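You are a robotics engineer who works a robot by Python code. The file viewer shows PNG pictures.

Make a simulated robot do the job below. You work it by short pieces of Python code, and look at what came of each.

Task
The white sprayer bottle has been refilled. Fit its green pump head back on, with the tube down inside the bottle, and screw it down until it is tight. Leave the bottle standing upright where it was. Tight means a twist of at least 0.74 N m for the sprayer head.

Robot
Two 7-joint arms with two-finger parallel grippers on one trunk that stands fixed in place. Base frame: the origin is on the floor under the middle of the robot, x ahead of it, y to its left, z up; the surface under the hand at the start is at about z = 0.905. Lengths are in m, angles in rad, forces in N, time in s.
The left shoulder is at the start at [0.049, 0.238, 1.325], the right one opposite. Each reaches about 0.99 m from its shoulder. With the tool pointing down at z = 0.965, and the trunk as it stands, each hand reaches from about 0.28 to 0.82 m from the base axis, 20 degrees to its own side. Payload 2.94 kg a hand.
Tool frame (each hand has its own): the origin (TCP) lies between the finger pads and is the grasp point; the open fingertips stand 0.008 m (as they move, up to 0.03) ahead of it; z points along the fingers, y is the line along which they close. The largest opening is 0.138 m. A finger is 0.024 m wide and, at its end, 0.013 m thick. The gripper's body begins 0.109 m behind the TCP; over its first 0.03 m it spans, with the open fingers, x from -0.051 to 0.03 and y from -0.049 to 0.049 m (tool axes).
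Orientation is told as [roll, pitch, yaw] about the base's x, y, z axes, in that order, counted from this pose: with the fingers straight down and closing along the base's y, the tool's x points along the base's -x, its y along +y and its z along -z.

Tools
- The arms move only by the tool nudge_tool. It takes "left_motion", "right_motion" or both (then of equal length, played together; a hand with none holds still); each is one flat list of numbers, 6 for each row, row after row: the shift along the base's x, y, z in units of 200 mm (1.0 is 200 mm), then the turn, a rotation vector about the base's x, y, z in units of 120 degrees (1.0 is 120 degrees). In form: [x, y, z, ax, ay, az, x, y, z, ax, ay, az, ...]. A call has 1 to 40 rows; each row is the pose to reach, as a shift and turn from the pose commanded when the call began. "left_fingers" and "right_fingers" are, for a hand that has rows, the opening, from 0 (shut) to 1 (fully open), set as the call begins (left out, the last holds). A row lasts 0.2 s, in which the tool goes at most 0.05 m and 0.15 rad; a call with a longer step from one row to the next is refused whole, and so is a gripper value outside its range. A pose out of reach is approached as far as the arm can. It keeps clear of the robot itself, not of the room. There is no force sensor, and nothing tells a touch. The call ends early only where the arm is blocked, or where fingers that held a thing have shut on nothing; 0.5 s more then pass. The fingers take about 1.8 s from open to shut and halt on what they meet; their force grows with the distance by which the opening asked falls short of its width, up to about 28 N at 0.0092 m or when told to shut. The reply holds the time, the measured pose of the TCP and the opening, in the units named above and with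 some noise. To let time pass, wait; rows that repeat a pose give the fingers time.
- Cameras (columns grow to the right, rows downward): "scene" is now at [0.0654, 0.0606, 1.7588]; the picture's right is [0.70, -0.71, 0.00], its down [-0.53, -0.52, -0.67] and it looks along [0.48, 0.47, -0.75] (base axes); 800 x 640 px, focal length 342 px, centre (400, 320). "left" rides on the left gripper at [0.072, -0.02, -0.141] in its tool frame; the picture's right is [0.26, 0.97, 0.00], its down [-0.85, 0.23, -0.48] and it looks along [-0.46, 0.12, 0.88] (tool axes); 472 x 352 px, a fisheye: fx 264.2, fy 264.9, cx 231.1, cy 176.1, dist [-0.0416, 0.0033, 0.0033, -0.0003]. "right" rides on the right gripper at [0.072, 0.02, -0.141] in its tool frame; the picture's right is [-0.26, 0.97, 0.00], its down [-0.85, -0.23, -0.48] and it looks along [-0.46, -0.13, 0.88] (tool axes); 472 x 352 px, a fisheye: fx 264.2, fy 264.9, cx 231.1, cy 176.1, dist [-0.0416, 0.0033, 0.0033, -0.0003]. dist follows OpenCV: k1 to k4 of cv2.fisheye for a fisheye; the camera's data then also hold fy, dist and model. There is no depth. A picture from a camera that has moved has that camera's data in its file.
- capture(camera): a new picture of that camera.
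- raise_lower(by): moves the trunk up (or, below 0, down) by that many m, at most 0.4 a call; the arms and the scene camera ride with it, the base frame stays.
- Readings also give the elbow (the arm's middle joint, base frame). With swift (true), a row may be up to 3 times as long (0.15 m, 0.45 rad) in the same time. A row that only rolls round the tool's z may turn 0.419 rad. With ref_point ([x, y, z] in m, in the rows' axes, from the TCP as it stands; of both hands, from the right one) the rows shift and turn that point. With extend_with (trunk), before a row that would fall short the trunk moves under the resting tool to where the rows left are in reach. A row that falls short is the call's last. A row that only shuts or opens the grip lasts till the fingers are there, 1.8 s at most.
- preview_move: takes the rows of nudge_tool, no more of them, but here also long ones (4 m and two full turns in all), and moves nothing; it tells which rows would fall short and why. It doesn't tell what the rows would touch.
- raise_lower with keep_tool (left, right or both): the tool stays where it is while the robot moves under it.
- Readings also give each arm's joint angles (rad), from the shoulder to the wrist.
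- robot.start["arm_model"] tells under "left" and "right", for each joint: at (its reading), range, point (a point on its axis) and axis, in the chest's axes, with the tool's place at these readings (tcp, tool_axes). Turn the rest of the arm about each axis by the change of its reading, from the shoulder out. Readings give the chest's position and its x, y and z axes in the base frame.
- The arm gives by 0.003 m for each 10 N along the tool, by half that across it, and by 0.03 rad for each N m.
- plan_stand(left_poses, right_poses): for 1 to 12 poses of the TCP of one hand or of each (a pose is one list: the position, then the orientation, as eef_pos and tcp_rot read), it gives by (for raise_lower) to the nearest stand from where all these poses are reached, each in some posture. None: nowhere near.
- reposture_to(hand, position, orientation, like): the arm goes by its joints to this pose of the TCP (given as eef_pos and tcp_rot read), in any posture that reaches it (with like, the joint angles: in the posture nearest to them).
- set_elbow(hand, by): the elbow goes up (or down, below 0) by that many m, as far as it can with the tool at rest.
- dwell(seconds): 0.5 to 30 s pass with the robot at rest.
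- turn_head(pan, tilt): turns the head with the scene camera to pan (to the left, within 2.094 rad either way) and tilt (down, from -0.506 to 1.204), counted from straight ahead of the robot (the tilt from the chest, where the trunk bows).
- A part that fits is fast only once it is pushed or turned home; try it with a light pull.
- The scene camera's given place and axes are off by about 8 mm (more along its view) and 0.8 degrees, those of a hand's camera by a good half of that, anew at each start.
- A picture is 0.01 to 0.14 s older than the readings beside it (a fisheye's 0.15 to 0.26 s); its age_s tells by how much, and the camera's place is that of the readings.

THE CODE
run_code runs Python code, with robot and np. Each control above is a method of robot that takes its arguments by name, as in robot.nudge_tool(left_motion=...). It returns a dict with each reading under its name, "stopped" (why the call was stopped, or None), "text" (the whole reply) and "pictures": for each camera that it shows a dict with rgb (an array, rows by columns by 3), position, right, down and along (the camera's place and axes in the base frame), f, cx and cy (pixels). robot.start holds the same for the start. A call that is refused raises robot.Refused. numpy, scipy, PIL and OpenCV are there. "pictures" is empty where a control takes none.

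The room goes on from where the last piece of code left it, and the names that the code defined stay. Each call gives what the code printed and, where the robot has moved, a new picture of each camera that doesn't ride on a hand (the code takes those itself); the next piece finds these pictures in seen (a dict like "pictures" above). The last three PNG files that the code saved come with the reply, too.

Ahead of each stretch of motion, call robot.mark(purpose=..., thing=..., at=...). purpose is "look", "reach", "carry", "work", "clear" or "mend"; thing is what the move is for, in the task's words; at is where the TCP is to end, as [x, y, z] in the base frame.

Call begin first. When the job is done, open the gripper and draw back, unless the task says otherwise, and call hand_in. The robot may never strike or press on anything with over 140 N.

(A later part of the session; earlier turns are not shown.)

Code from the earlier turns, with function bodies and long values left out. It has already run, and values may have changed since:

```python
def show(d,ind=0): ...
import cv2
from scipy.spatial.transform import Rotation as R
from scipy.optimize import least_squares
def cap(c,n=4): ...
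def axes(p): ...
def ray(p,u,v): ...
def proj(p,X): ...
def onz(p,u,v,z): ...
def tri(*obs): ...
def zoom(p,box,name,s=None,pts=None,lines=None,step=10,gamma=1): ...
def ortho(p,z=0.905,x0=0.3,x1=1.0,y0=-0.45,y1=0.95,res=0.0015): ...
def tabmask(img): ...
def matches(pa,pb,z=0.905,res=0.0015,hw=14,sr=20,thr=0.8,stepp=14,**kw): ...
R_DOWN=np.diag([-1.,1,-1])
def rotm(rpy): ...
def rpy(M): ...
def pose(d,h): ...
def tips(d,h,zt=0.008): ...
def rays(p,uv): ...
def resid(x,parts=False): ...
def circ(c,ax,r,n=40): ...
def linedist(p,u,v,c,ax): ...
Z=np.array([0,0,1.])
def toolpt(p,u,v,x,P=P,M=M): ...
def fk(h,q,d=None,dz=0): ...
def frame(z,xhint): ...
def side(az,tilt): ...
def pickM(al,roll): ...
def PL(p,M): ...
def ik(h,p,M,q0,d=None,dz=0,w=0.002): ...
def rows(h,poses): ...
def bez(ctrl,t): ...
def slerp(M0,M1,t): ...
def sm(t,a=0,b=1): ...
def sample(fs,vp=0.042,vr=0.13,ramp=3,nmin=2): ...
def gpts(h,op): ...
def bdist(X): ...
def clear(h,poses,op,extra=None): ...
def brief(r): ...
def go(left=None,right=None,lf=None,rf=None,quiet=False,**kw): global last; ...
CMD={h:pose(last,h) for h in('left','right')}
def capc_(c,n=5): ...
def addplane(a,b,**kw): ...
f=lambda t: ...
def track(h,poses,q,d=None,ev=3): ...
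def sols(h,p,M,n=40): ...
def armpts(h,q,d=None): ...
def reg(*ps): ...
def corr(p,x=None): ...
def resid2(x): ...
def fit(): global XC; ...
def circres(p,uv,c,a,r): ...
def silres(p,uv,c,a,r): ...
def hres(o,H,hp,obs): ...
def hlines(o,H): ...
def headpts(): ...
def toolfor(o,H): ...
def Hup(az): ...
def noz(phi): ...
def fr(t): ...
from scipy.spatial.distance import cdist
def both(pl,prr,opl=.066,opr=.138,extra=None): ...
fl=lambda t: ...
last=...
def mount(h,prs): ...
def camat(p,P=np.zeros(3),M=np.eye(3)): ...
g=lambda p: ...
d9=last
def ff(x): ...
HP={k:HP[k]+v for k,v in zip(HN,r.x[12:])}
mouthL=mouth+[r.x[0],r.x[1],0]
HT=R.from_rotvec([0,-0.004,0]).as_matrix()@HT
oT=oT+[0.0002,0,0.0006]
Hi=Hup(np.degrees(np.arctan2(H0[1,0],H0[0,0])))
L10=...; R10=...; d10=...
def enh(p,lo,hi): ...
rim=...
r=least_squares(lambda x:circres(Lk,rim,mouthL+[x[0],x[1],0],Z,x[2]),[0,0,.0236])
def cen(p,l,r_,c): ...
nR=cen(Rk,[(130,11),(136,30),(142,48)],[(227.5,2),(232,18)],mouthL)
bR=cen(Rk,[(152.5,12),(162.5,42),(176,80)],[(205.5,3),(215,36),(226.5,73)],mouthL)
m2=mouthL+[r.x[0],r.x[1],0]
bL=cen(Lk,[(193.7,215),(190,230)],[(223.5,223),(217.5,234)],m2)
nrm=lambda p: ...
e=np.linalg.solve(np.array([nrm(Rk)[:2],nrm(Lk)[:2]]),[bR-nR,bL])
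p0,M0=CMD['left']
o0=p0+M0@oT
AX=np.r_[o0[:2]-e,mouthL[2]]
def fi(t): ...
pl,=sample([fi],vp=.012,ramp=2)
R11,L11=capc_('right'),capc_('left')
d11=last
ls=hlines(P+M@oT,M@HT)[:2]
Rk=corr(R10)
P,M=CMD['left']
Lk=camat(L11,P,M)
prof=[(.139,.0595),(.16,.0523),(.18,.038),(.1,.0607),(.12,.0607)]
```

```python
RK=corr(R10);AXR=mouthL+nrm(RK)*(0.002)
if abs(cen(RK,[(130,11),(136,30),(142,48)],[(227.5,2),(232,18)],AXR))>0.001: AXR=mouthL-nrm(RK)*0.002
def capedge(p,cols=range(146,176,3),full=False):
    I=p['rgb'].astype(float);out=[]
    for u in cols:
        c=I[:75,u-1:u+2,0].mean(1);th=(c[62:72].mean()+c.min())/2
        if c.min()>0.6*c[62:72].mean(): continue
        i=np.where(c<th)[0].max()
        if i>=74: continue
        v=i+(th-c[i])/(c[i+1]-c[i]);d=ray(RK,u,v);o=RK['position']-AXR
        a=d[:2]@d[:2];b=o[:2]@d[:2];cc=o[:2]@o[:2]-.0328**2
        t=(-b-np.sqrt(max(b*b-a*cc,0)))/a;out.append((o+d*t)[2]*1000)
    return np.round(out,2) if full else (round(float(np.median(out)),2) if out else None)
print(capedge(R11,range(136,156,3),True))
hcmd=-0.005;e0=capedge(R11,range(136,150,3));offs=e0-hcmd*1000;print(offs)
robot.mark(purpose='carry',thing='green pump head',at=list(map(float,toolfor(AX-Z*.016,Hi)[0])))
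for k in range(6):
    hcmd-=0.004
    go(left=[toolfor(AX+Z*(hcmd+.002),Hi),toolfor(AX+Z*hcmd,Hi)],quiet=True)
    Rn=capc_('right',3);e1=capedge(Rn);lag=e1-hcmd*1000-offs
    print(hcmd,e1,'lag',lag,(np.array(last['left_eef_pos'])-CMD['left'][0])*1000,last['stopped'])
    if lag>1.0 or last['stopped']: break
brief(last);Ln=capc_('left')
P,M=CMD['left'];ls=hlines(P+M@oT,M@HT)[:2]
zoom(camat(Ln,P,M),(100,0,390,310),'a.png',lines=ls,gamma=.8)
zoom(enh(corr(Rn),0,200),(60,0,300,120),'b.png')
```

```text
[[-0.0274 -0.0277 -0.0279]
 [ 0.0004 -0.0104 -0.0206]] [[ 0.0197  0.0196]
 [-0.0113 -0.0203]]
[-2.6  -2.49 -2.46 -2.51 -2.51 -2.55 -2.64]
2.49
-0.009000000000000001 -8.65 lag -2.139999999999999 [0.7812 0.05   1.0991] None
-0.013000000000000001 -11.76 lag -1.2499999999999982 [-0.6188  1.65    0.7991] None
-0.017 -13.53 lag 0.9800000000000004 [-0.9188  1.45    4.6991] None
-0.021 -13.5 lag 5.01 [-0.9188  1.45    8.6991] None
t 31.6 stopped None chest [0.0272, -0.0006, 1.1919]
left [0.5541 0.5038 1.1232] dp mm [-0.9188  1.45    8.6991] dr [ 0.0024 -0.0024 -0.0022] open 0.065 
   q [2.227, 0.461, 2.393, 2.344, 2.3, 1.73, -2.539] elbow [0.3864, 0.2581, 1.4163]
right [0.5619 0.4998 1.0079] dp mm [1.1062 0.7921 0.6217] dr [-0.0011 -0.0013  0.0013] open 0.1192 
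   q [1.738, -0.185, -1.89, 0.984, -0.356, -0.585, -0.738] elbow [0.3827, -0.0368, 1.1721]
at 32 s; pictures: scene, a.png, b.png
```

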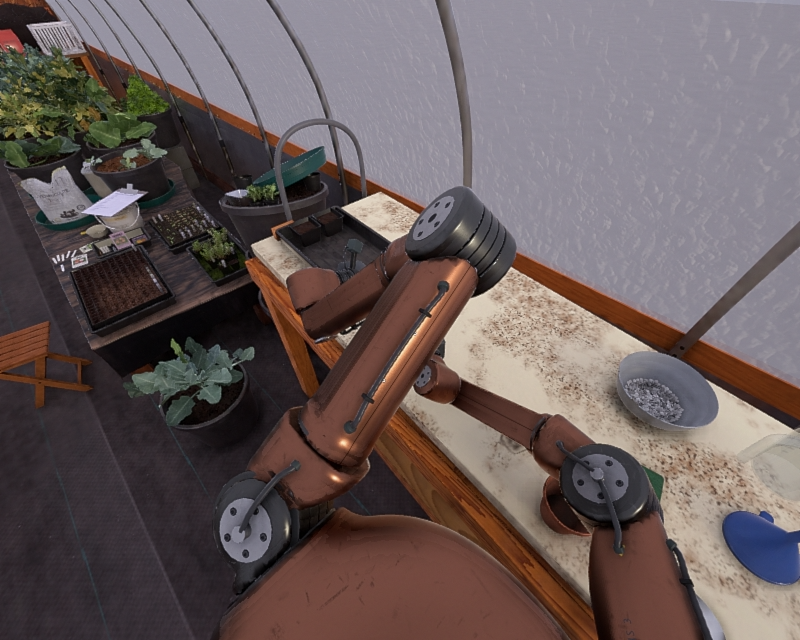

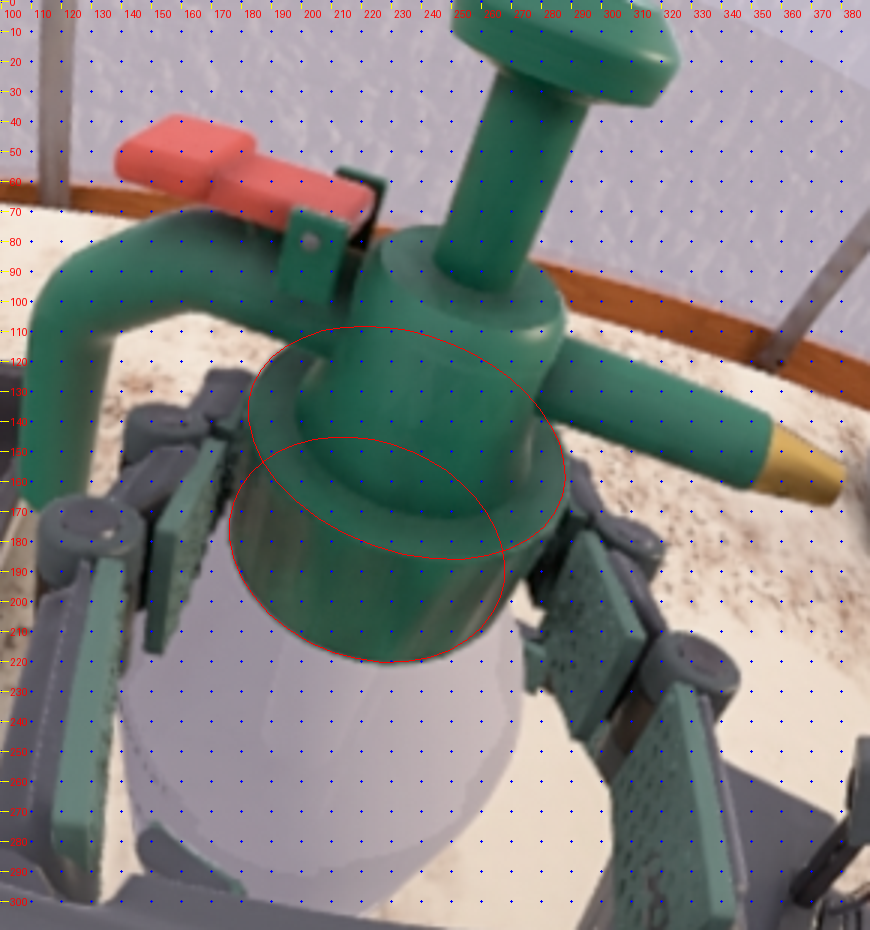

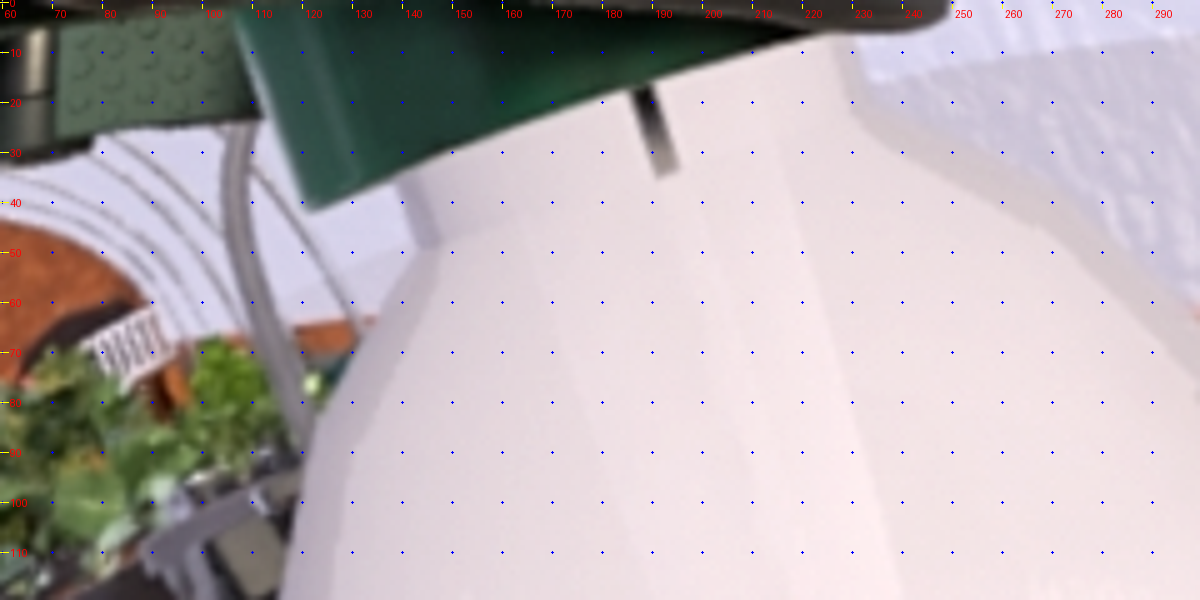

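```python
print(capedge(Rn,range(146,220,6),True))
AXS=np.array([0.5635,0.5010,AX[2]])
def about(pM,ang,dz=0,c=None):
    c=AXS if c is None else c
    Q=Hup(ang);return (c+Q@(pM[0]-c)+Z*dz,Q@pM[1])
base=toolfor(AX-Z*.0155,Hi)
pl,=sample([lambda t:about(base,-55*t,-0.0006*t)],vr=.1,ramp=2)
t=robot.preview_move(left_motion=rows('left',pl))['text'];print(t,len(pl))
if t.startswith('every'):
    robot.mark(purpose='work',thing='green pump head',at=list(map(float,pl[-1][0])))
    go(left=pl,quiet=True);brief(last)
    R12,L12=capc_('right'),capc_('left');print(capedge(R12,range(146,220,6),True))
    P,M=CMD['left'];ls=hlines(P+M@oT,M@HT)[:2]
    zoom(camat(L12,P,M),(0,0,472,352),'a.png',lines=ls,gamma=.8,step=50)
    zoom(enh(corr(R12),0,200),(60,0,300,120),'b.png')
```

```text
[-13.48 -13.5  -13.5  -13.51 -13.54 -13.53 -13.51 -16.72 -13.56 -13.61 -13.63 -13.59 -13.61]
every row is in reach 12
t 34.3 stopped None chest [0.0276, 0.001, 1.1914]
left [0.5587 0.5102 1.1215] dp mm [-1.0413  1.4783  2.0991] dr [-0.0022 -0.0045 -0.0003] open 0.065 
   q [2.124, 0.967, 2.494, 1.504, 1.307, 1.932, -2.676] elbow [0.3362, 0.4359, 1.3926]
right [0.5618 0.4996 1.008 ] dp mm [1.0062 0.5921 0.7217] dr [-0.0052  0.0016 -0.0017] open 0.1192 
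   q [1.745, -0.182, -1.89, 0.995, -0.342, -0.588, -0.747] elbow [0.3846, -0.0365, 1.1716]
[-15.61 -15.91 -15.4  -14.32 -14.34 -14.35 -14.4  -14.39 -14.41 -14.42 -14.4  -14.42 -14.43]
at 34 s; pictures: scene, a.png, b.png
```

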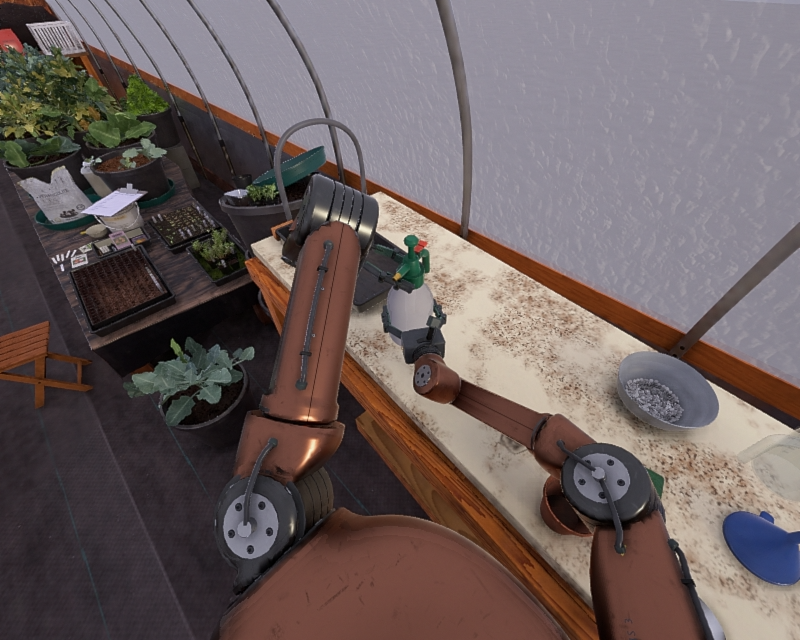

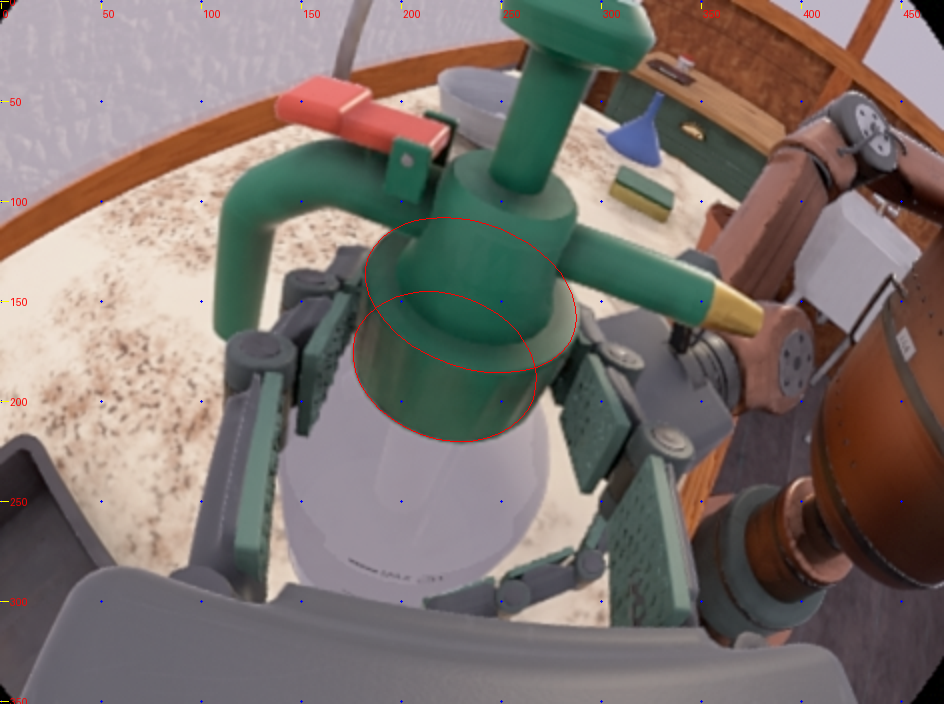

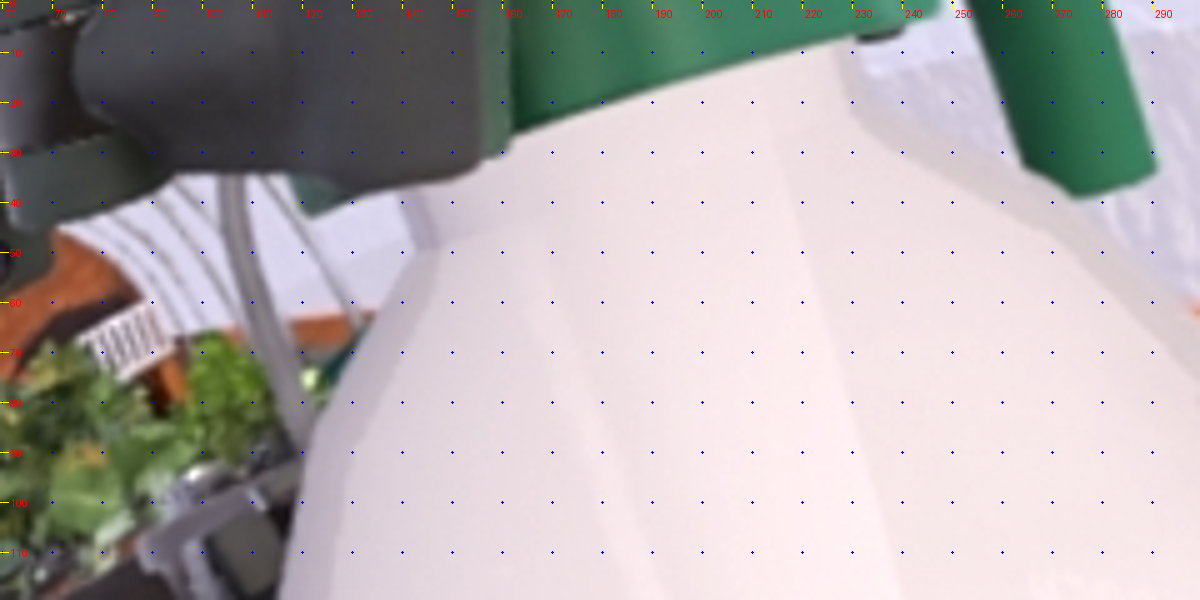

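```python
S12=capc_('scene');d12=last
P,M=CMD['left'];v=M@HT[:,0];naz=np.degrees(np.arctan2(v[1],v[0]));print(naz)
oN=np.r_[AXS[:2],mouthL[2]-0.0144]
zoom(corr(S12),(360,220,470,350),'a.png',lines=hlines(oN,Hup(naz))[:2]+[circ(oN+Z*.13,Z,.011),circ(oN+Z*.119,Z,.017)])
def headcloud(o,az):
    ls=np.linspace;pts=[]
    def tube(a,b,r,n=8):
        a,b=np.array(a,float),np.array(b,float)
        for c in ls(a,b,n): pts.append(circ(c,b-a,r,11))
    tube([0,0,.037],[0,0,.072],.018,5);tube([0,0,.075],[0,0,.11],.007,4);tube([0,0,.11],[0,0,.131],.0175,4)
    tube([.016,0,.06],[.079,0,.064],.007,10);tube([-.016,0,.06],[-.05,0,.06],.01,6);tube([-.05,0,.06],[-.078,0,.04],.01,5);tube([-.078,0,.04],[-.088,0,-.031],.01,10)
    tube([-.018,0,.08],[-.063,0,.08],.011,8)
    return o+np.vstack(pts)@Hup(az).T
HC=headcloud(oN,naz)
p0,M0=CMD['left'];psi=naz+180+30;Mtop=Hup(psi)@R_DOWN
hover=np.r_[AXS[:2],1.245]
Mpd=frame(-Z,M0[:,2]);x0=np.degrees(np.arctan2(Mpd[1,0],Mpd[0,0]));tot=(psi+180-x0)%360;print(psi,tot)
back=p0-M0[:,2]*0.055
def ft(t):
    Mq=slerp(M0,Mpd,np.clip(t/.85,0,1));Mq=Mq@R.from_euler('z',-tot*t,degrees=True).as_matrix()
    return bez([back,back-M0[:,2]*.11+Z*.02,back-M0[:,2]*.03+Z*.15,hover+Z*.04,hover],t),Mq
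pa,=sample([lambda t:(p0+(back-p0)*t,M0)],vp=.025,ramp=1)
pl,=sample([ft],vr=.143,ramp=1);print(len(pa),len(pl))
G=gpts('left',.09)
print(np.round([cdist(a+G@A.T,HC).min() for a,A in pa+pl],3));print(clear('left',pa+pl,.09)[0].round(3))
both((pa+pl)[::3],[CMD['right']]*40,opl=.09,opr=.12)
gtop=np.r_[AXS[:2],oN[2]+.033]
print(cdist(gtop+gpts('left',.066)@Mtop.T,HC).min())
print(robot.preview_move(left_motion=rows('left',(pa+pl)[::2]+[pl[-1],(gtop,Mtop)]+[about((gtop,Mtop),-a) for a in (75,150,225,300)]))['text'])
```

```text
-164.58939871476187
45.41060128523813 288.44429610339444
4 38
[0.013 0.02  0.022 0.026 0.025 0.029 0.035 0.043 0.049 0.049 0.045 0.042 0.038 0.036 0.034 0.035 0.034 0.032 0.033 0.035 0.036 0.037 0.038 0.039
 0.041 0.042 0.044 0.043 0.038 0.035 0.031 0.029 0.027 0.025 0.024 0.022 0.024 0.027 0.027 0.028 0.029 0.029]
[0.02  0.025 0.034 0.041 0.046 0.055 0.062 0.07  0.077 0.085 0.092 0.098 0.104 0.108 0.113 0.117 0.12  0.123 0.126 0.128 0.131 0.133 0.135 0.136
 0.138 0.139 0.141 0.141 0.141 0.141 0.14  0.139 0.138 0.138 0.135 0.132 0.129 0.126 0.123 0.119 0.116 0.113]
0 [ 2.11  0.98  2.49  1.48  1.3   1.94 -2.67] [ 1.74 -0.18 -1.89  0.99 -0.36 -0.59 -0.74] 0.0 [0.235 0.2   0.169 0.073 0.202]
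1 [ 2.09  1.05  2.45  1.38  1.27  2.01 -2.63] [ 1.74 -0.18 -1.89  0.99 -0.36 -0.59 -0.74] 0.0 [0.24  0.217 0.2   0.095 0.236]
2 [ 2.13  1.05  2.37  1.33  1.24  2.01 -2.27] [ 1.74 -0.18 -1.89  0.99 -0.36 -0.59 -0.74] 0.0 [0.245 0.222 0.223 0.121 0.262]
3 [ 2.17  1.02  2.26  1.29  1.21  2.01 -1.83] [ 1.74 -0.18 -1.89  0.99 -0.36 -0.59 -0.74] 0.0 [0.249 0.227 0.248 0.129 0.285]
4 [ 2.21  0.97  2.16  1.27  1.2   2.01 -1.41] [ 1.74 -0.18 -1.89  0.99 -0.36 -0.59 -0.74] 0.0 [0.252 0.23  0.271 0.141 0.302]
5 [ 2.23  0.9   2.06  1.26  1.19  2.01 -0.99] [ 1.74 -0.18 -1.89  0.99 -0.36 -0.59 -0.74] 0.0 [0.252 0.231 0.29  0.159 0.315]
6 [ 2.23  0.82  1.97  1.27  1.19  2.01 -0.57] [ 1.74 -0.18 -1.89  0.99 -0.36 -0.59 -0.74] 0.0 [0.25  0.23  0.295 0.178 0.324]
7 [ 2.23  0.73  1.88  1.29  1.2   2.01 -0.16] [ 1.74 -0.18 -1.89  0.99 -0.36 -0.59 -0.74] 0.0 [0.246 0.228 0.284 0.192 0.33 ]
8 [2.21 0.63 1.8  1.31 1.2  2.01 0.26] [ 1.74 -0.18 -1.89  0.99 -0.36 -0.59 -0.74] 0.0 [0.241 0.224 0.272 0.178 0.334]
9 [2.18 0.54 1.72 1.33 1.21 2.01 0.67] [ 1.74 -0.18 -1.89  0.99 -0.36 -0.59 -0.74] 0.0 [0.232 0.219 0.261 0.165 0.333]
10 [2.14 0.45 1.64 1.35 1.22 2.01 1.08] [ 1.74 -0.18 -1.89  0.99 -0.36 -0.59 -0.74] 0.0 [0.22  0.21  0.254 0.156 0.33 ]
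11 [2.09 0.36 1.55 1.38 1.23 2.01 1.49] [ 1.74 -0.18 -1.89  0.99 -0.36 -0.59 -0.74] 0.0 [0.195 0.2   0.244 0.146 0.324]
12 [2.04 0.3  1.49 1.4  1.25 2.01 1.9 ] [ 1.74 -0.18 -1.89  0.99 -0.36 -0.59 -0.74] 0.0 [0.172 0.19  0.241 0.14  0.316]
13 [2.01 0.27 1.48 1.43 1.26 2.01 2.32] [ 1.74 -0.18 -1.89  0.99 -0.36 -0.59 -0.74] 0.0 [0.161 0.185 0.247 0.139 0.308]
0.011801805867838605
every row is in reach
at 34 s; pictures: scene, a.png
```

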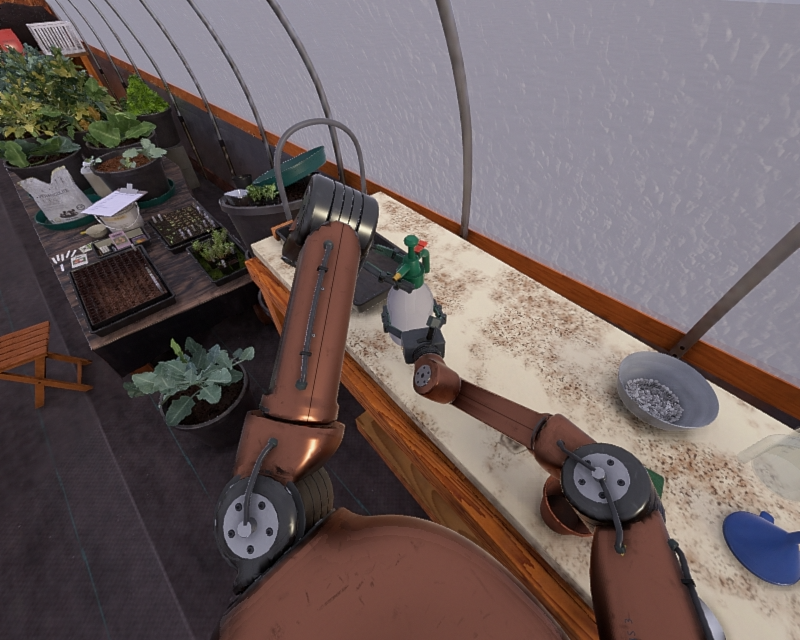

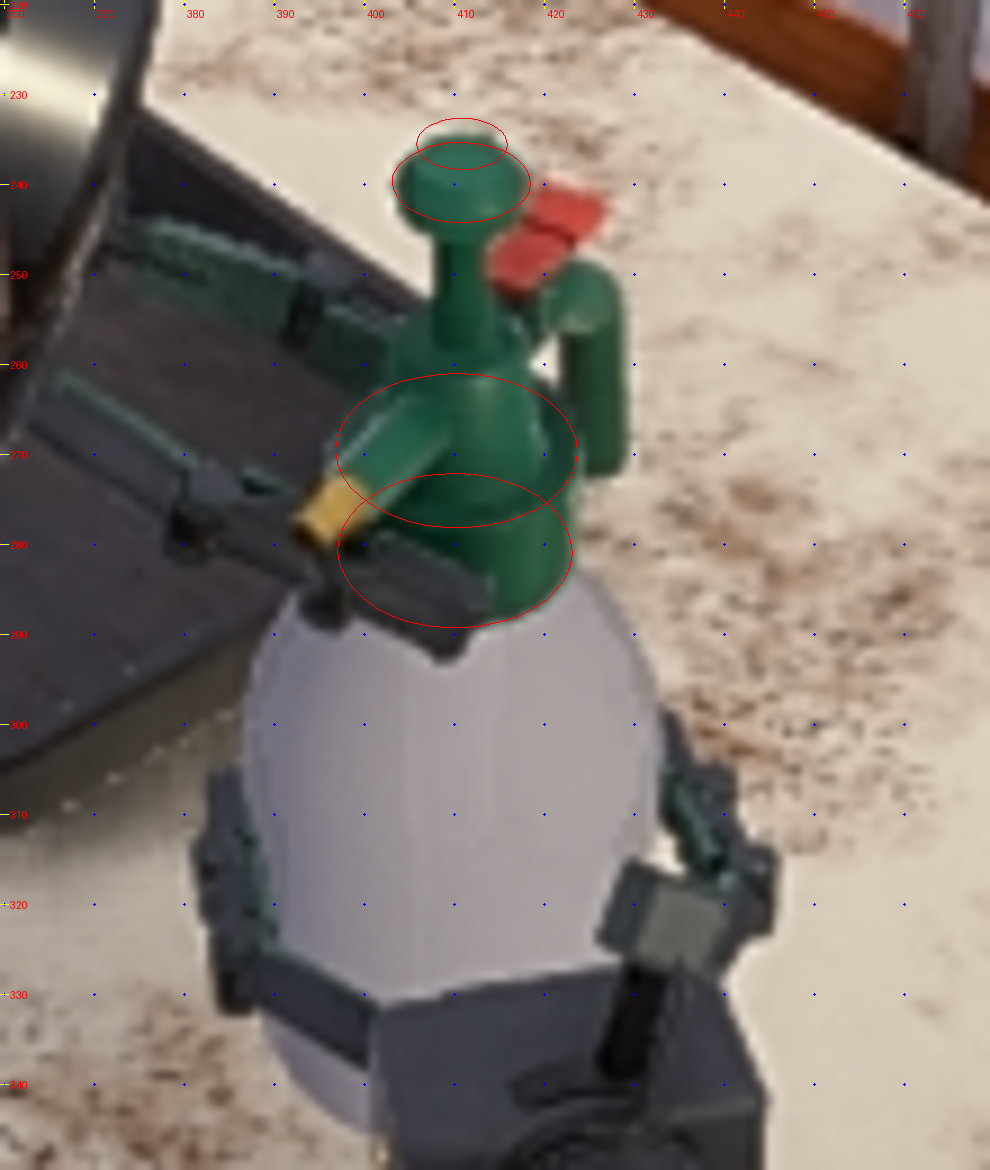

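```python
robot.mark(purpose='reach',thing='green pump head',at=list(map(float,gtop)))
go(left=[CMD['left']],lf=0.09/0.138,quiet=True);print(last['left_opening'],last['stopped'])
path=[(p0+(back-p0)*.4,M0),(back,M0)]+pl
go(left=path,quiet=True);print(last['text']);brief(last)
R13,L13=capc_('right'),capc_('left');print(capedge(R13,range(146,220,6),True));d13=last
zoom(camat(L13,*CMD['left']),(0,0,472,352),'a.png',s=3,lines=hlines(oN,Hup(naz))+[circ(oN+Z*.119,Z,.017)],gamma=.8,step=20)
zoom(enh(corr(R13),0,200),(60,0,300,120),'b.png')
```

```text
0.0894 None
time_s: 44.6
left_eef_pos: [0.5635, 0.499, 1.2452]
left_tcp_rot: [0.0, 0.001, 0.796]
left_opening: 0.0894
left_joint angles: [2.206, 0.29, 1.754, 1.429, 1.063, 1.789, 2.621]
left_elbow: [0.3892, 0.1999, 1.4149]
right_eef_pos: [0.5616, 0.5001, 1.0079]
right_tcp_rot: [0.011, 1.43, -2.153]
right_opening: 0.1192
right_joint angles: [1.74, -0.183, -1.89, 0.988, -0.354, -0.586, -0.74]
right_elbow: [0.3838, -0.0358, 1.1684]
left joints allow a turn about the tool's z of: [6.109, -0.349]
trunk travel left (down, up): [-0.362, 0.372]
chest position: [0.0274, 0.0009, 1.1918]
chest axes: [[0.997, 0.0, -0.0771], [0.0, 1.0, -0.0003], [0.0771, 0.0003, 0.997]]
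head pan, tilt: [0.777, 0.84]
t 44.6 stopped None chest [0.0274, 0.0009, 1.1918]
left [0.5635 0.499  1.2452] dp mm [ 0.  -2.   0.2] dr [-0.0007  0.0007  0.0034] open 0.0894 
   q [2.206, 0.29, 1.754, 1.429, 1.063, 1.789, 2.621] elbow [0.3892, 0.1999, 1.4149]
right [0.5616 0.5001 1.0079] dp mm [0.8062 1.0921 0.6217] dr [-0.0018 -0.0006  0.0003] open 0.1192 
   q [1.74, -0.183, -1.89, 0.988, -0.354, -0.586, -0.74] elbow [0.3838, -0.0358, 1.1684]
[-14.2  -14.24 -14.2  -14.24 -14.23 -14.18 -14.21 -14.26 -14.31 -14.27 -14.25 -14.3  -14.31]
at 45 s; pictures: scene, a.png, b.png
```

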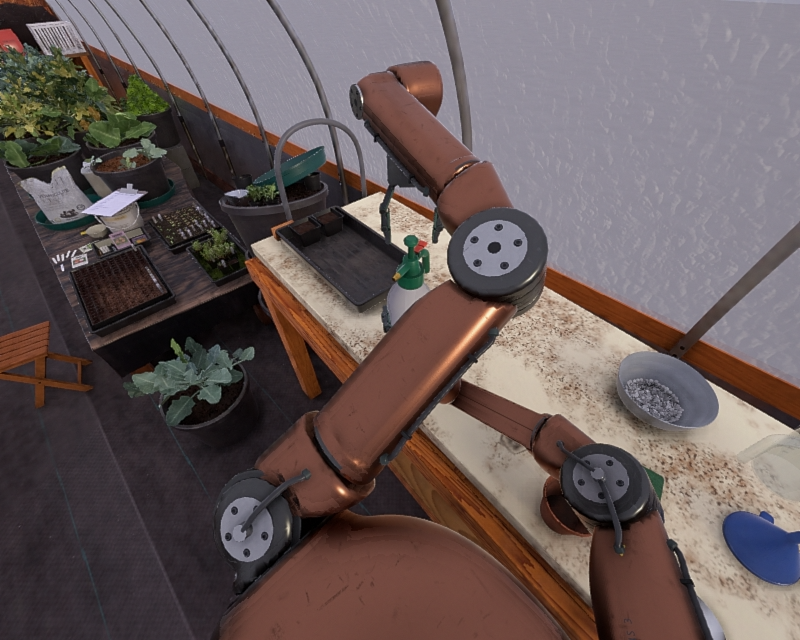

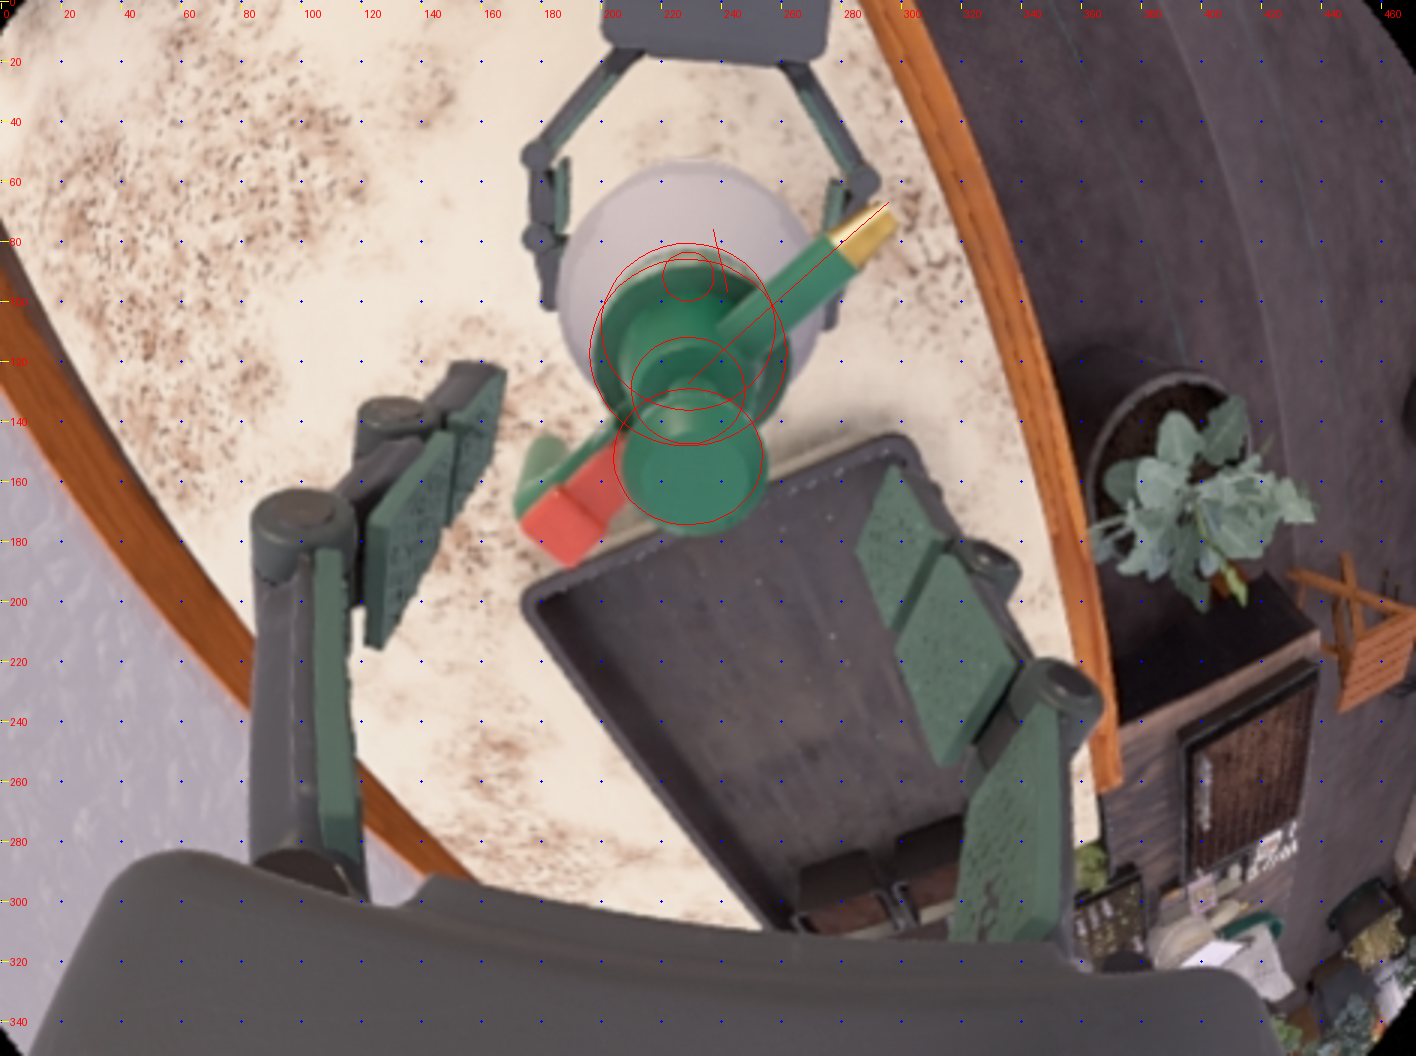

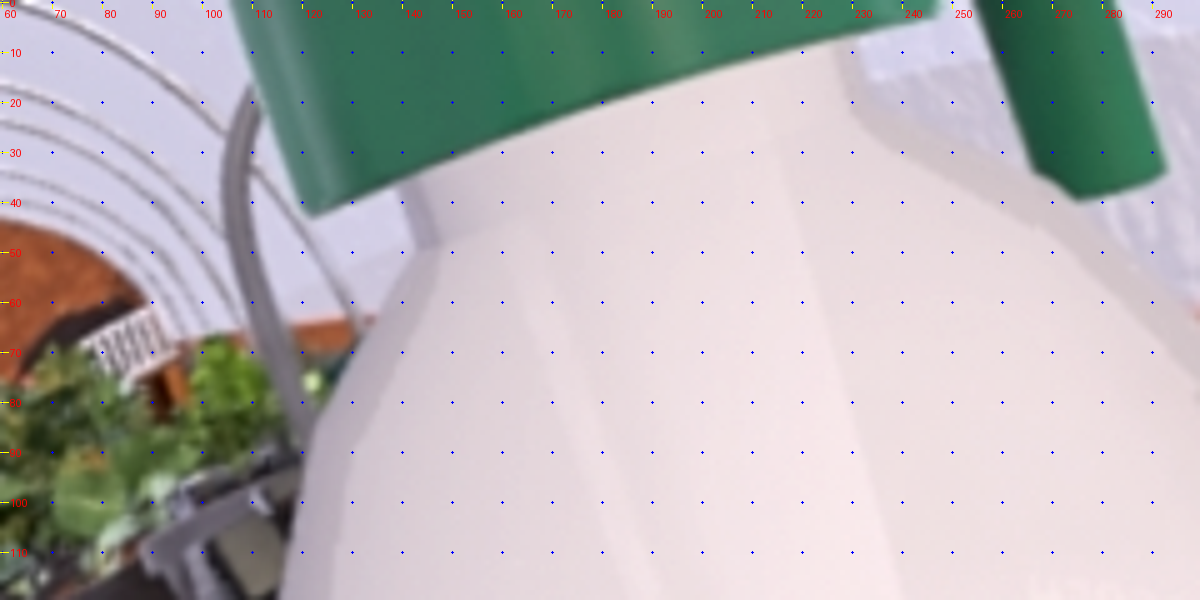

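```python
def greenedge(p,pk,c,r,angs=np.arange(0,360,6),w=5):
    I=cv2.GaussianBlur(p['rgb'].astype(np.float32),(0,0),.6);out=[]
    from scipy.ndimage import map_coordinates as mc
    c2=proj(pk,c)
    for a in np.radians(angs):
        q=proj(pk,c+r*np.array([np.cos(a),np.sin(a),0]));n=(q-c2)/np.linalg.norm(q-c2);s=np.linspace(-w,w,41);uv=q+s[:,None]*n
        r_,g_=[mc(I[...,k],[uv[:,1],uv[:,0]],order=1) for k in(0,1)]
        if g_[0]>1.35*r_[0] and r_[-1]>110 and g_[-1]<1.1*r_[-1]:
            th=(r_[:6].mean()+r_[-4:].mean())/2;i=np.where(r_<th)[0].max()
            if i<40: out.append(q+n*(s[i]+(s[1]-s[0])*(th-r_[i])/(r_[i+1]-r_[i])))
    return np.array(out)
def capcentre(p,o):
    pk=camat(p,*CMD['left']);c=o+Z*HP['hc'];E=greenedge(p,pk,c,.0325)
    def f(x):
        out=[]
        for u,v in E:
            d=ray(pk,u,v);zs=o[2]+np.linspace(0,HP['hc'],8);X=pk['position']+d*((zs-pk['position'][2])/d[2])[:,None]
            out.append(np.hypot(*(X[:,:2]-o[:2]-x[:2]).T).min()-x[2])
        return np.array(out)*1000
    r=least_squares(f,[0,0,.0325],loss='cauchy',f_scale=.4,x_scale=.001);return r.x,len(E),np.median(np.abs(r.fun))
cc=capcentre(L13,oN);print(cc)
AXT=AXS.copy()
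if cc[1]>10 and np.abs(cc[0][:2]).max()<.004: AXT[:2]+=0.7*cc[0][:2]
gtop=np.r_[AXT[:2],oN[2]+.031];p0,_=CMD['left']
pl,=sample([lambda t:(p0+(gtop-p0)*t,Mtop)],vp=.028,ramp=2)
go(left=pl,quiet=True);brief(last)
L14=capc_('left');oN=np.r_[AXT[:2],oN[2]];print(capcentre(L14,oN))
zoom(camat(L14,*CMD['left']),(0,0,472,352),'a.png',s=3,lines=hlines(oN,Hup(naz))[:2]+[circ(oN+Z*.119,Z,.017)],gamma=.8,step=20)
```

```text
(array([0.0006, 0.0035, 0.0325]), 42, np.float64(0.5847812351706602))
t 46.6 stopped None chest [0.0276, 0.0009, 1.1913]
left [0.5636 0.5028 1.132 ] dp mm [-0.3478 -0.6732  0.3457] dr [-0.      0.0014  0.0014] open 0.0894 
   q [2.087, 0.199, 1.857, 1.639, 1.185, 1.621, 2.534] elbow [0.4137, 0.1778, 1.3596]
right [0.5617 0.5001 1.0079] dp mm [0.9062 1.0921 0.6217] dr [-0.0018 -0.0006  0.0003] open 0.1192 
   q [1.74, -0.183, -1.888, 0.99, -0.353, -0.586, -0.742] elbow [0.3849, -0.038, 1.1698]
(array([-0.0011, -0.001 ,  0.0324]), 15, np.float64(0.05440673441101107))
at 47 s; pictures: scene, a.png
```

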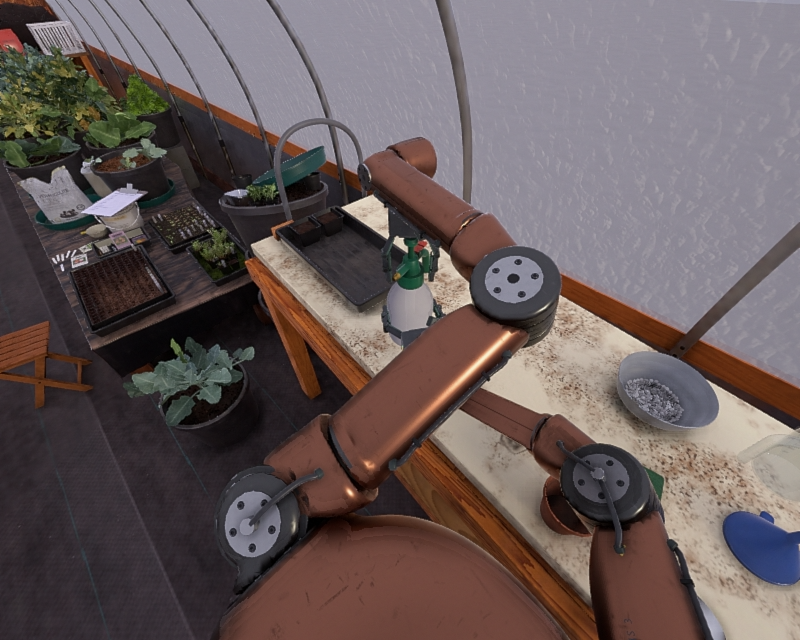

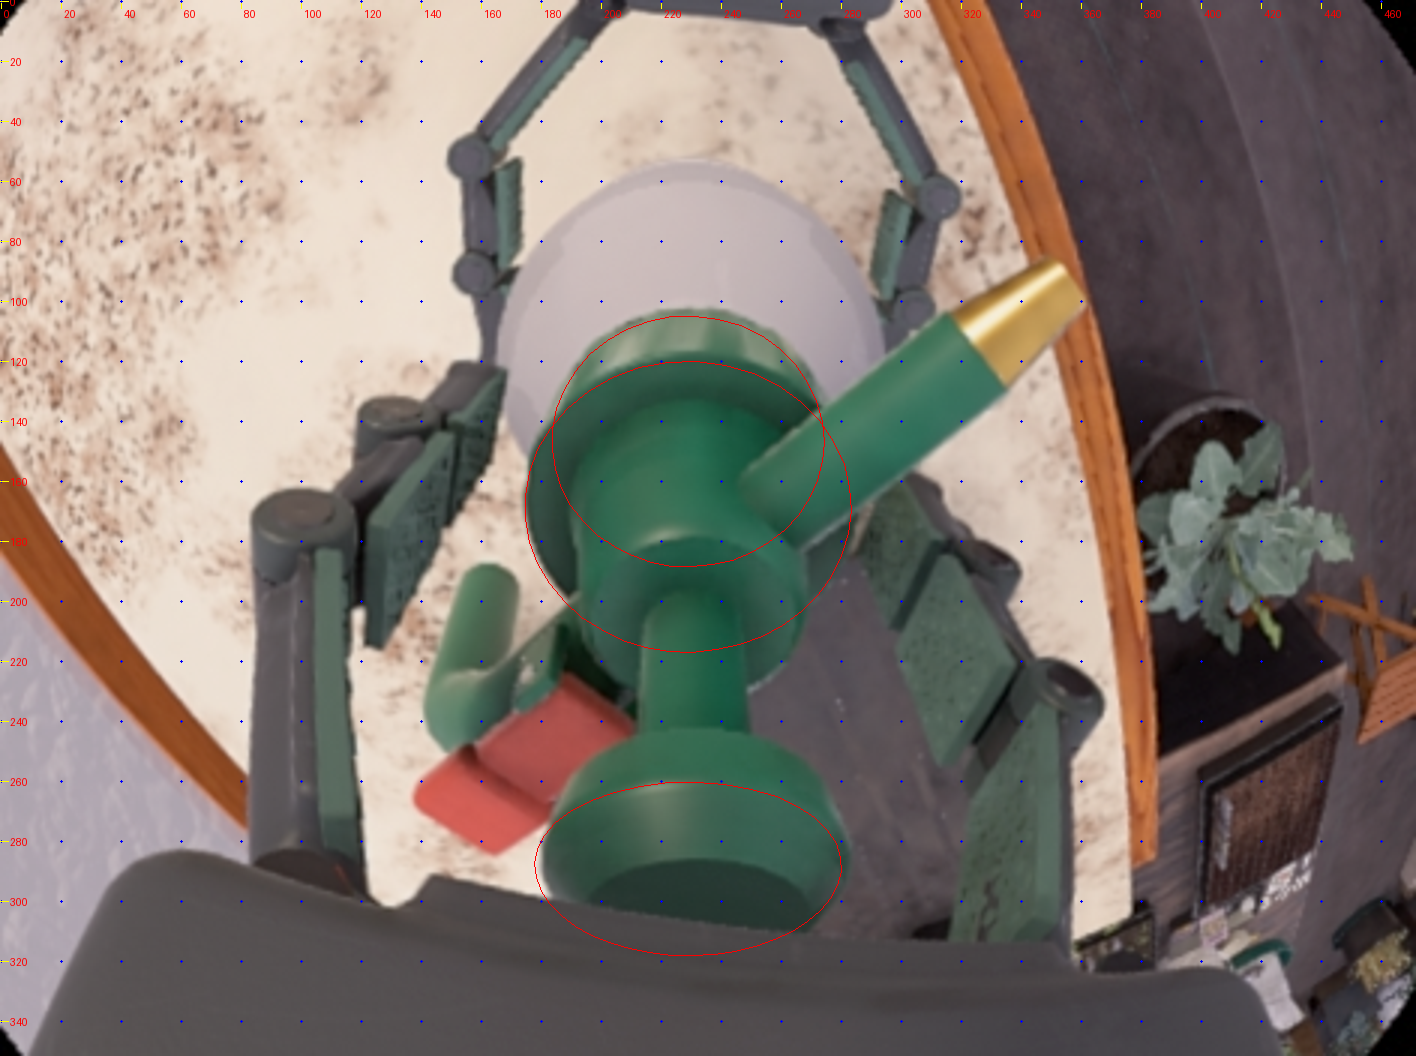

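```python
def brass(p):
    I=p['rgb'].astype(float);pk=camat(p);best=None
    from scipy.ndimage import map_coordinates as mc
    az=np.arange(-90,110,.5);sc=[]
    for a in np.radians(az):
        X=np.array([[r_*np.cos(a)-w*np.sin(a),r_*np.sin(a)+w*np.cos(a),.031-.062] for r_ in np.linspace(.045,.062,6) for w in np.linspace(-.008,.008,9)])
        uv=proj(pk,X);r_,g_,b_=[mc(I[...,k],[uv[:,1],uv[:,0]],order=1) for k in range(3)]
        sc.append(np.clip((g_/(r_+1)-1.2)/.4,0,1).mean())
    sc=np.array(sc);w=np.clip(sc-.6*sc.max(),0,None);return round(float((az*w).sum()/w.sum()),1),round(float(sc.max()),2)
def status(tag):
    global Rn,Ln
    Rn,Ln=capc_('right',2),capc_('left',2)
    dl=R.from_matrix(pose(last,'left')[1]@CMD['left'][1].T).as_rotvec();dr=R.from_matrix(pose(last,'right')[1]@CMD['right'][1].T).as_rotvec()
    b=brass(Ln);ce=capedge(Rn,range(146,220,6),True)
    print(tag,'noz',b,'edge',np.round(np.percentile(ce,70),2),'L',dl,((np.array(last['left_eef_pos'])-CMD['left'][0])*1000).round(1),'R',dr,((np.array(last['right_eef_pos'])-CMD['right'][0])*1000).round(1),last['left_opening'],'q7',last['left_joint angles'][6],last['stopped'])
    return b[0],dl[2],dr[2]
print(brass(L14))
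AXT[:2]=[0.5632,0.5025];gtop=np.r_[AXT[:2],gtop[2]]
robot.mark(purpose='work',thing='green pump head',at=list(map(float,gtop-Z*.004)))
go(left=[(gtop,Mtop)]*3,lf=0.061/0.138,quiet=True);b0,_,_=status('grip')
PITCH=0.0048;turned=0
def screw(a): return (gtop-Z*PITCH*a/360,Hup(-a)@Mtop)
def turn(by,n):
    global turned
    w=np.array([min(1,(i+1)/2,(n-i)/2) for i in range(n)]);s=np.cumsum(w)/w.sum()
    go(left=[screw(turned+by*t) for t in s],quiet=True);turned+=by
for k in range(4):
    turn(76,5);b,dl,dr=status(turned)
    if last['stopped'] or abs(b-b0)>4 or dl>0.02: break
zoom(corr(Ln),(0,0,472,352),'a.png',s=2,step=50)
zoom(enh(corr(Rn),0,200),(0,0,472,352),'b.png',step=50)
```

```text
(29.6, 0.74)
grip noz (31.1, 0.74) edge -14.21 L [0.0014 0.0028 0.0014] [ 0.2 -0.8  0.6] R [-0.0018 -0.0006  0.0003] [0.9 1.1 0.6] 0.0656 q7 2.534 None
76 noz (30.9, 0.74) edge -14.92 L [ 0.0002 -0.0036  0.0019] [ 0.2 -0.3  2.2] R [-0.0021 -0.0011 -0.0036] [0.8 1.  0.7] 0.0656 q7 1.278 None
152 noz (30.8, 0.74) edge -15.82 L [ 0.0004 -0.0022 -0.0007] [-0.7 -0.3  2.3] R [-0.0026  0.     -0.0007] [0.8 1.  0.6] 0.0656 q7 0.084 None
228 noz (31.2, 0.76) edge -16.66 L [ 0.0002  0.004  -0.0044] [-0.2 -1.2  2.8] R [-0.0026  0.     -0.0007] [0.9 1.  0.6] 0.0656 q7 -1.196 None
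304 noz (31.1, 0.74) edge -17.54 L [ 0.0018  0.0014 -0.0009] [-0.6 -0.3  2.2] R [-0.0027 -0.0002 -0.0017] [0.8 1.  0.6] 0.0656 q7 -2.48 None
at 54 s; pictures: scene, a.png, b.png
```

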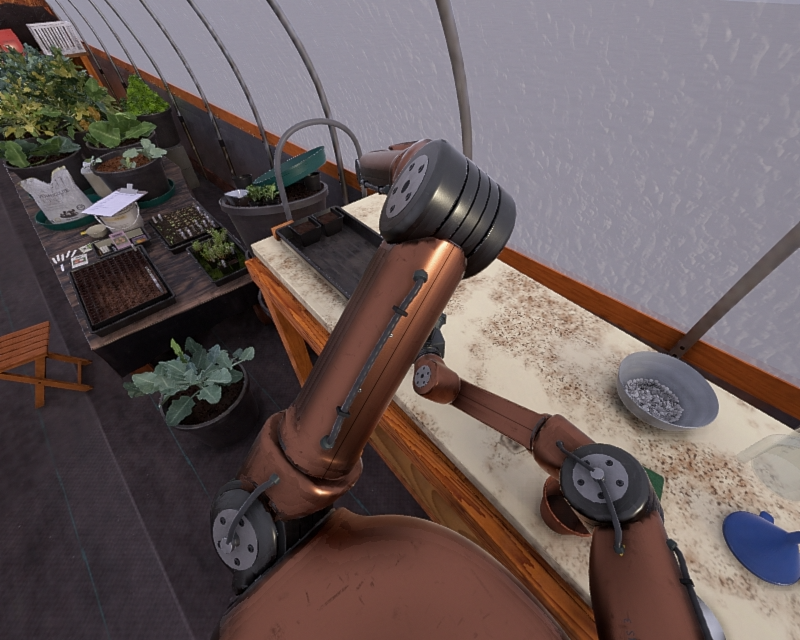

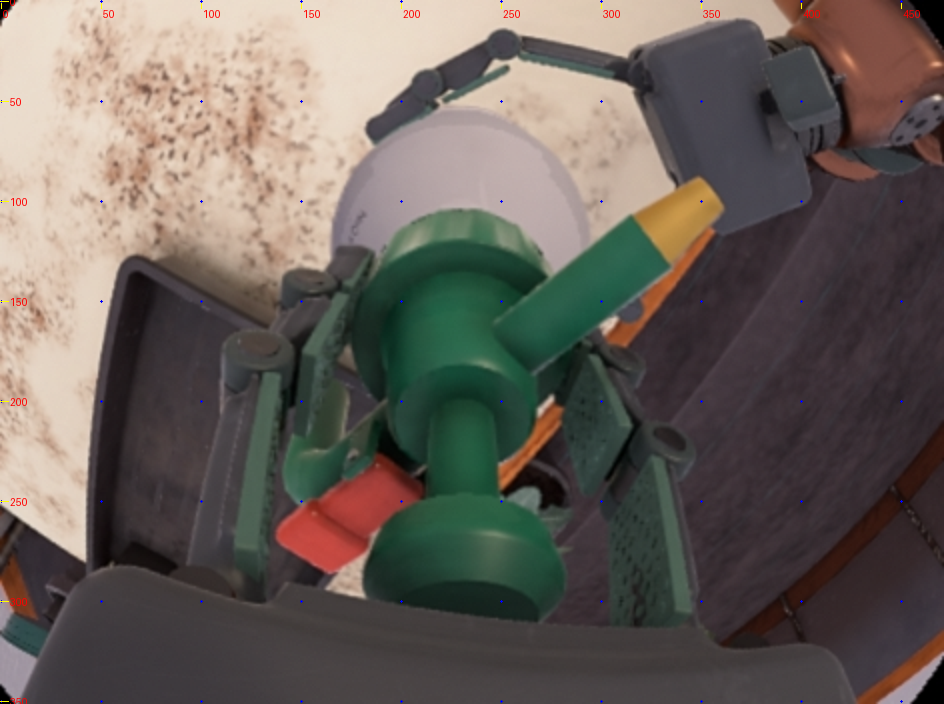

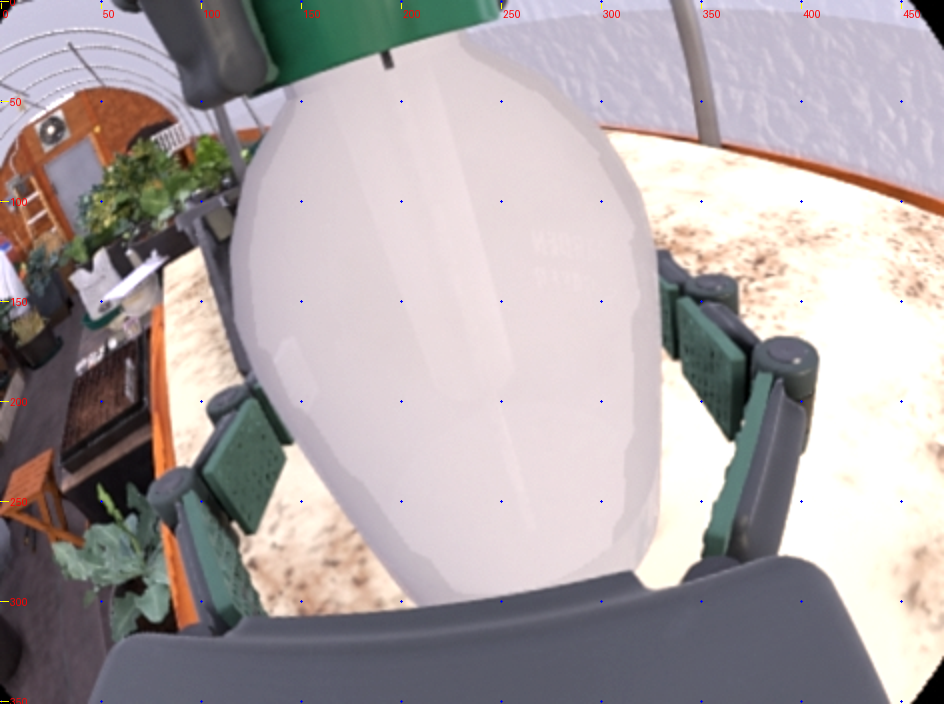

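```python
turn(22,2);b,dl,dr=status(turned);print(last['text'].split('\n')[11])
if not(last['stopped'] or abs(b-b0)>4 or dl>0.02):
    p0,M0=CMD['left'];naz2=naz-turned;oN2=np.r_[AXT[:2],mouthL[2]-0.0178];g2=np.r_[AXT[:2],oN2[2]+.031];back=turned+10
    seq=[(.012,0),(.04,0),(.075,0),(.10,4),(.108,12)]+[(.108,a) for a in np.linspace(12,back-20,15)[1:]]+[(.10,back-12),(.075,back-5),(.045,back-1),(.018,back),(.004,back),(0,back)]
    path=[(g2+Z*h,Hup(a)@M0) for h,a in seq];HC=headcloud(oN2,naz2);G=gpts('left',.09)
    cl=np.array([cdist(a+G@A.T,HC).min() for a,A in path]);print(cl.round(3))
    t=robot.preview_move(left_motion=rows('left',path))['text'];print(t)
    if t.startswith('every') and cl.min()>.008:
        robot.mark(purpose='reach',thing='green pump head',at=list(map(float,g2)))
        go(left=[CMD['left']],lf=0.09/0.138,quiet=True)
        go(left=path,quiet=True);status('down');brief(last);print(capcentre(Ln,oN2))
zoom(corr(Ln),(0,0,472,352),'a.png',s=2,step=50)
```

```text
326 noz (30.7, 0.74) edge -17.79 L [-0.001   0.0002 -0.002 ] [-0.5 -0.3  2.3] R [-0.0011 -0.0013 -0.0027] [0.8 0.9 0.6] 0.0656 q7 -2.794 None
left joints allow a turn about the tool's z of: [0.349, -6.109]
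[0.022 0.022 0.023 0.03  0.029 0.029 0.028 0.028 0.029 0.029 0.029 0.029 0.03  0.029 0.028 0.028 0.029 0.03  0.029 0.029 0.03  0.029 0.028 0.015
 0.012]
every row is in reach
down noz (6.1, 0.69) edge -17.81 L [-0.0003  0.0014 -0.0021] [-1.9  1.1 -0.3] R [-0.0026  0.      0.0003] [0.9 1.  0.6] 0.0905 q7 2.679 None
t 60.9 stopped None chest [0.0277, 0.0007, 1.1892]
left [0.5613 0.5036 1.128 ] dp mm [-1.9     1.1    -0.2543] dr [-0.0003  0.0014 -0.0021] open 0.0905 
   q [2.032, 0.178, 1.794, 1.651, 1.236, 1.676, 2.679] elbow [0.4216, 0.1789, 1.3412]
right [0.5617 0.5    1.0079] dp mm [0.9062 0.9921 0.6217] dr [-0.0026  0.      0.0003] open 0.1192 
   q [1.744, -0.182, -1.888, 0.993, -0.349, -0.588, -0.744] elbow [0.384, -0.0369, 1.1714]
(array([-0.    , -0.0002,  0.0329]), 23, np.float64(0.1128160123488875))
at 61 s; pictures: scene, a.png
```

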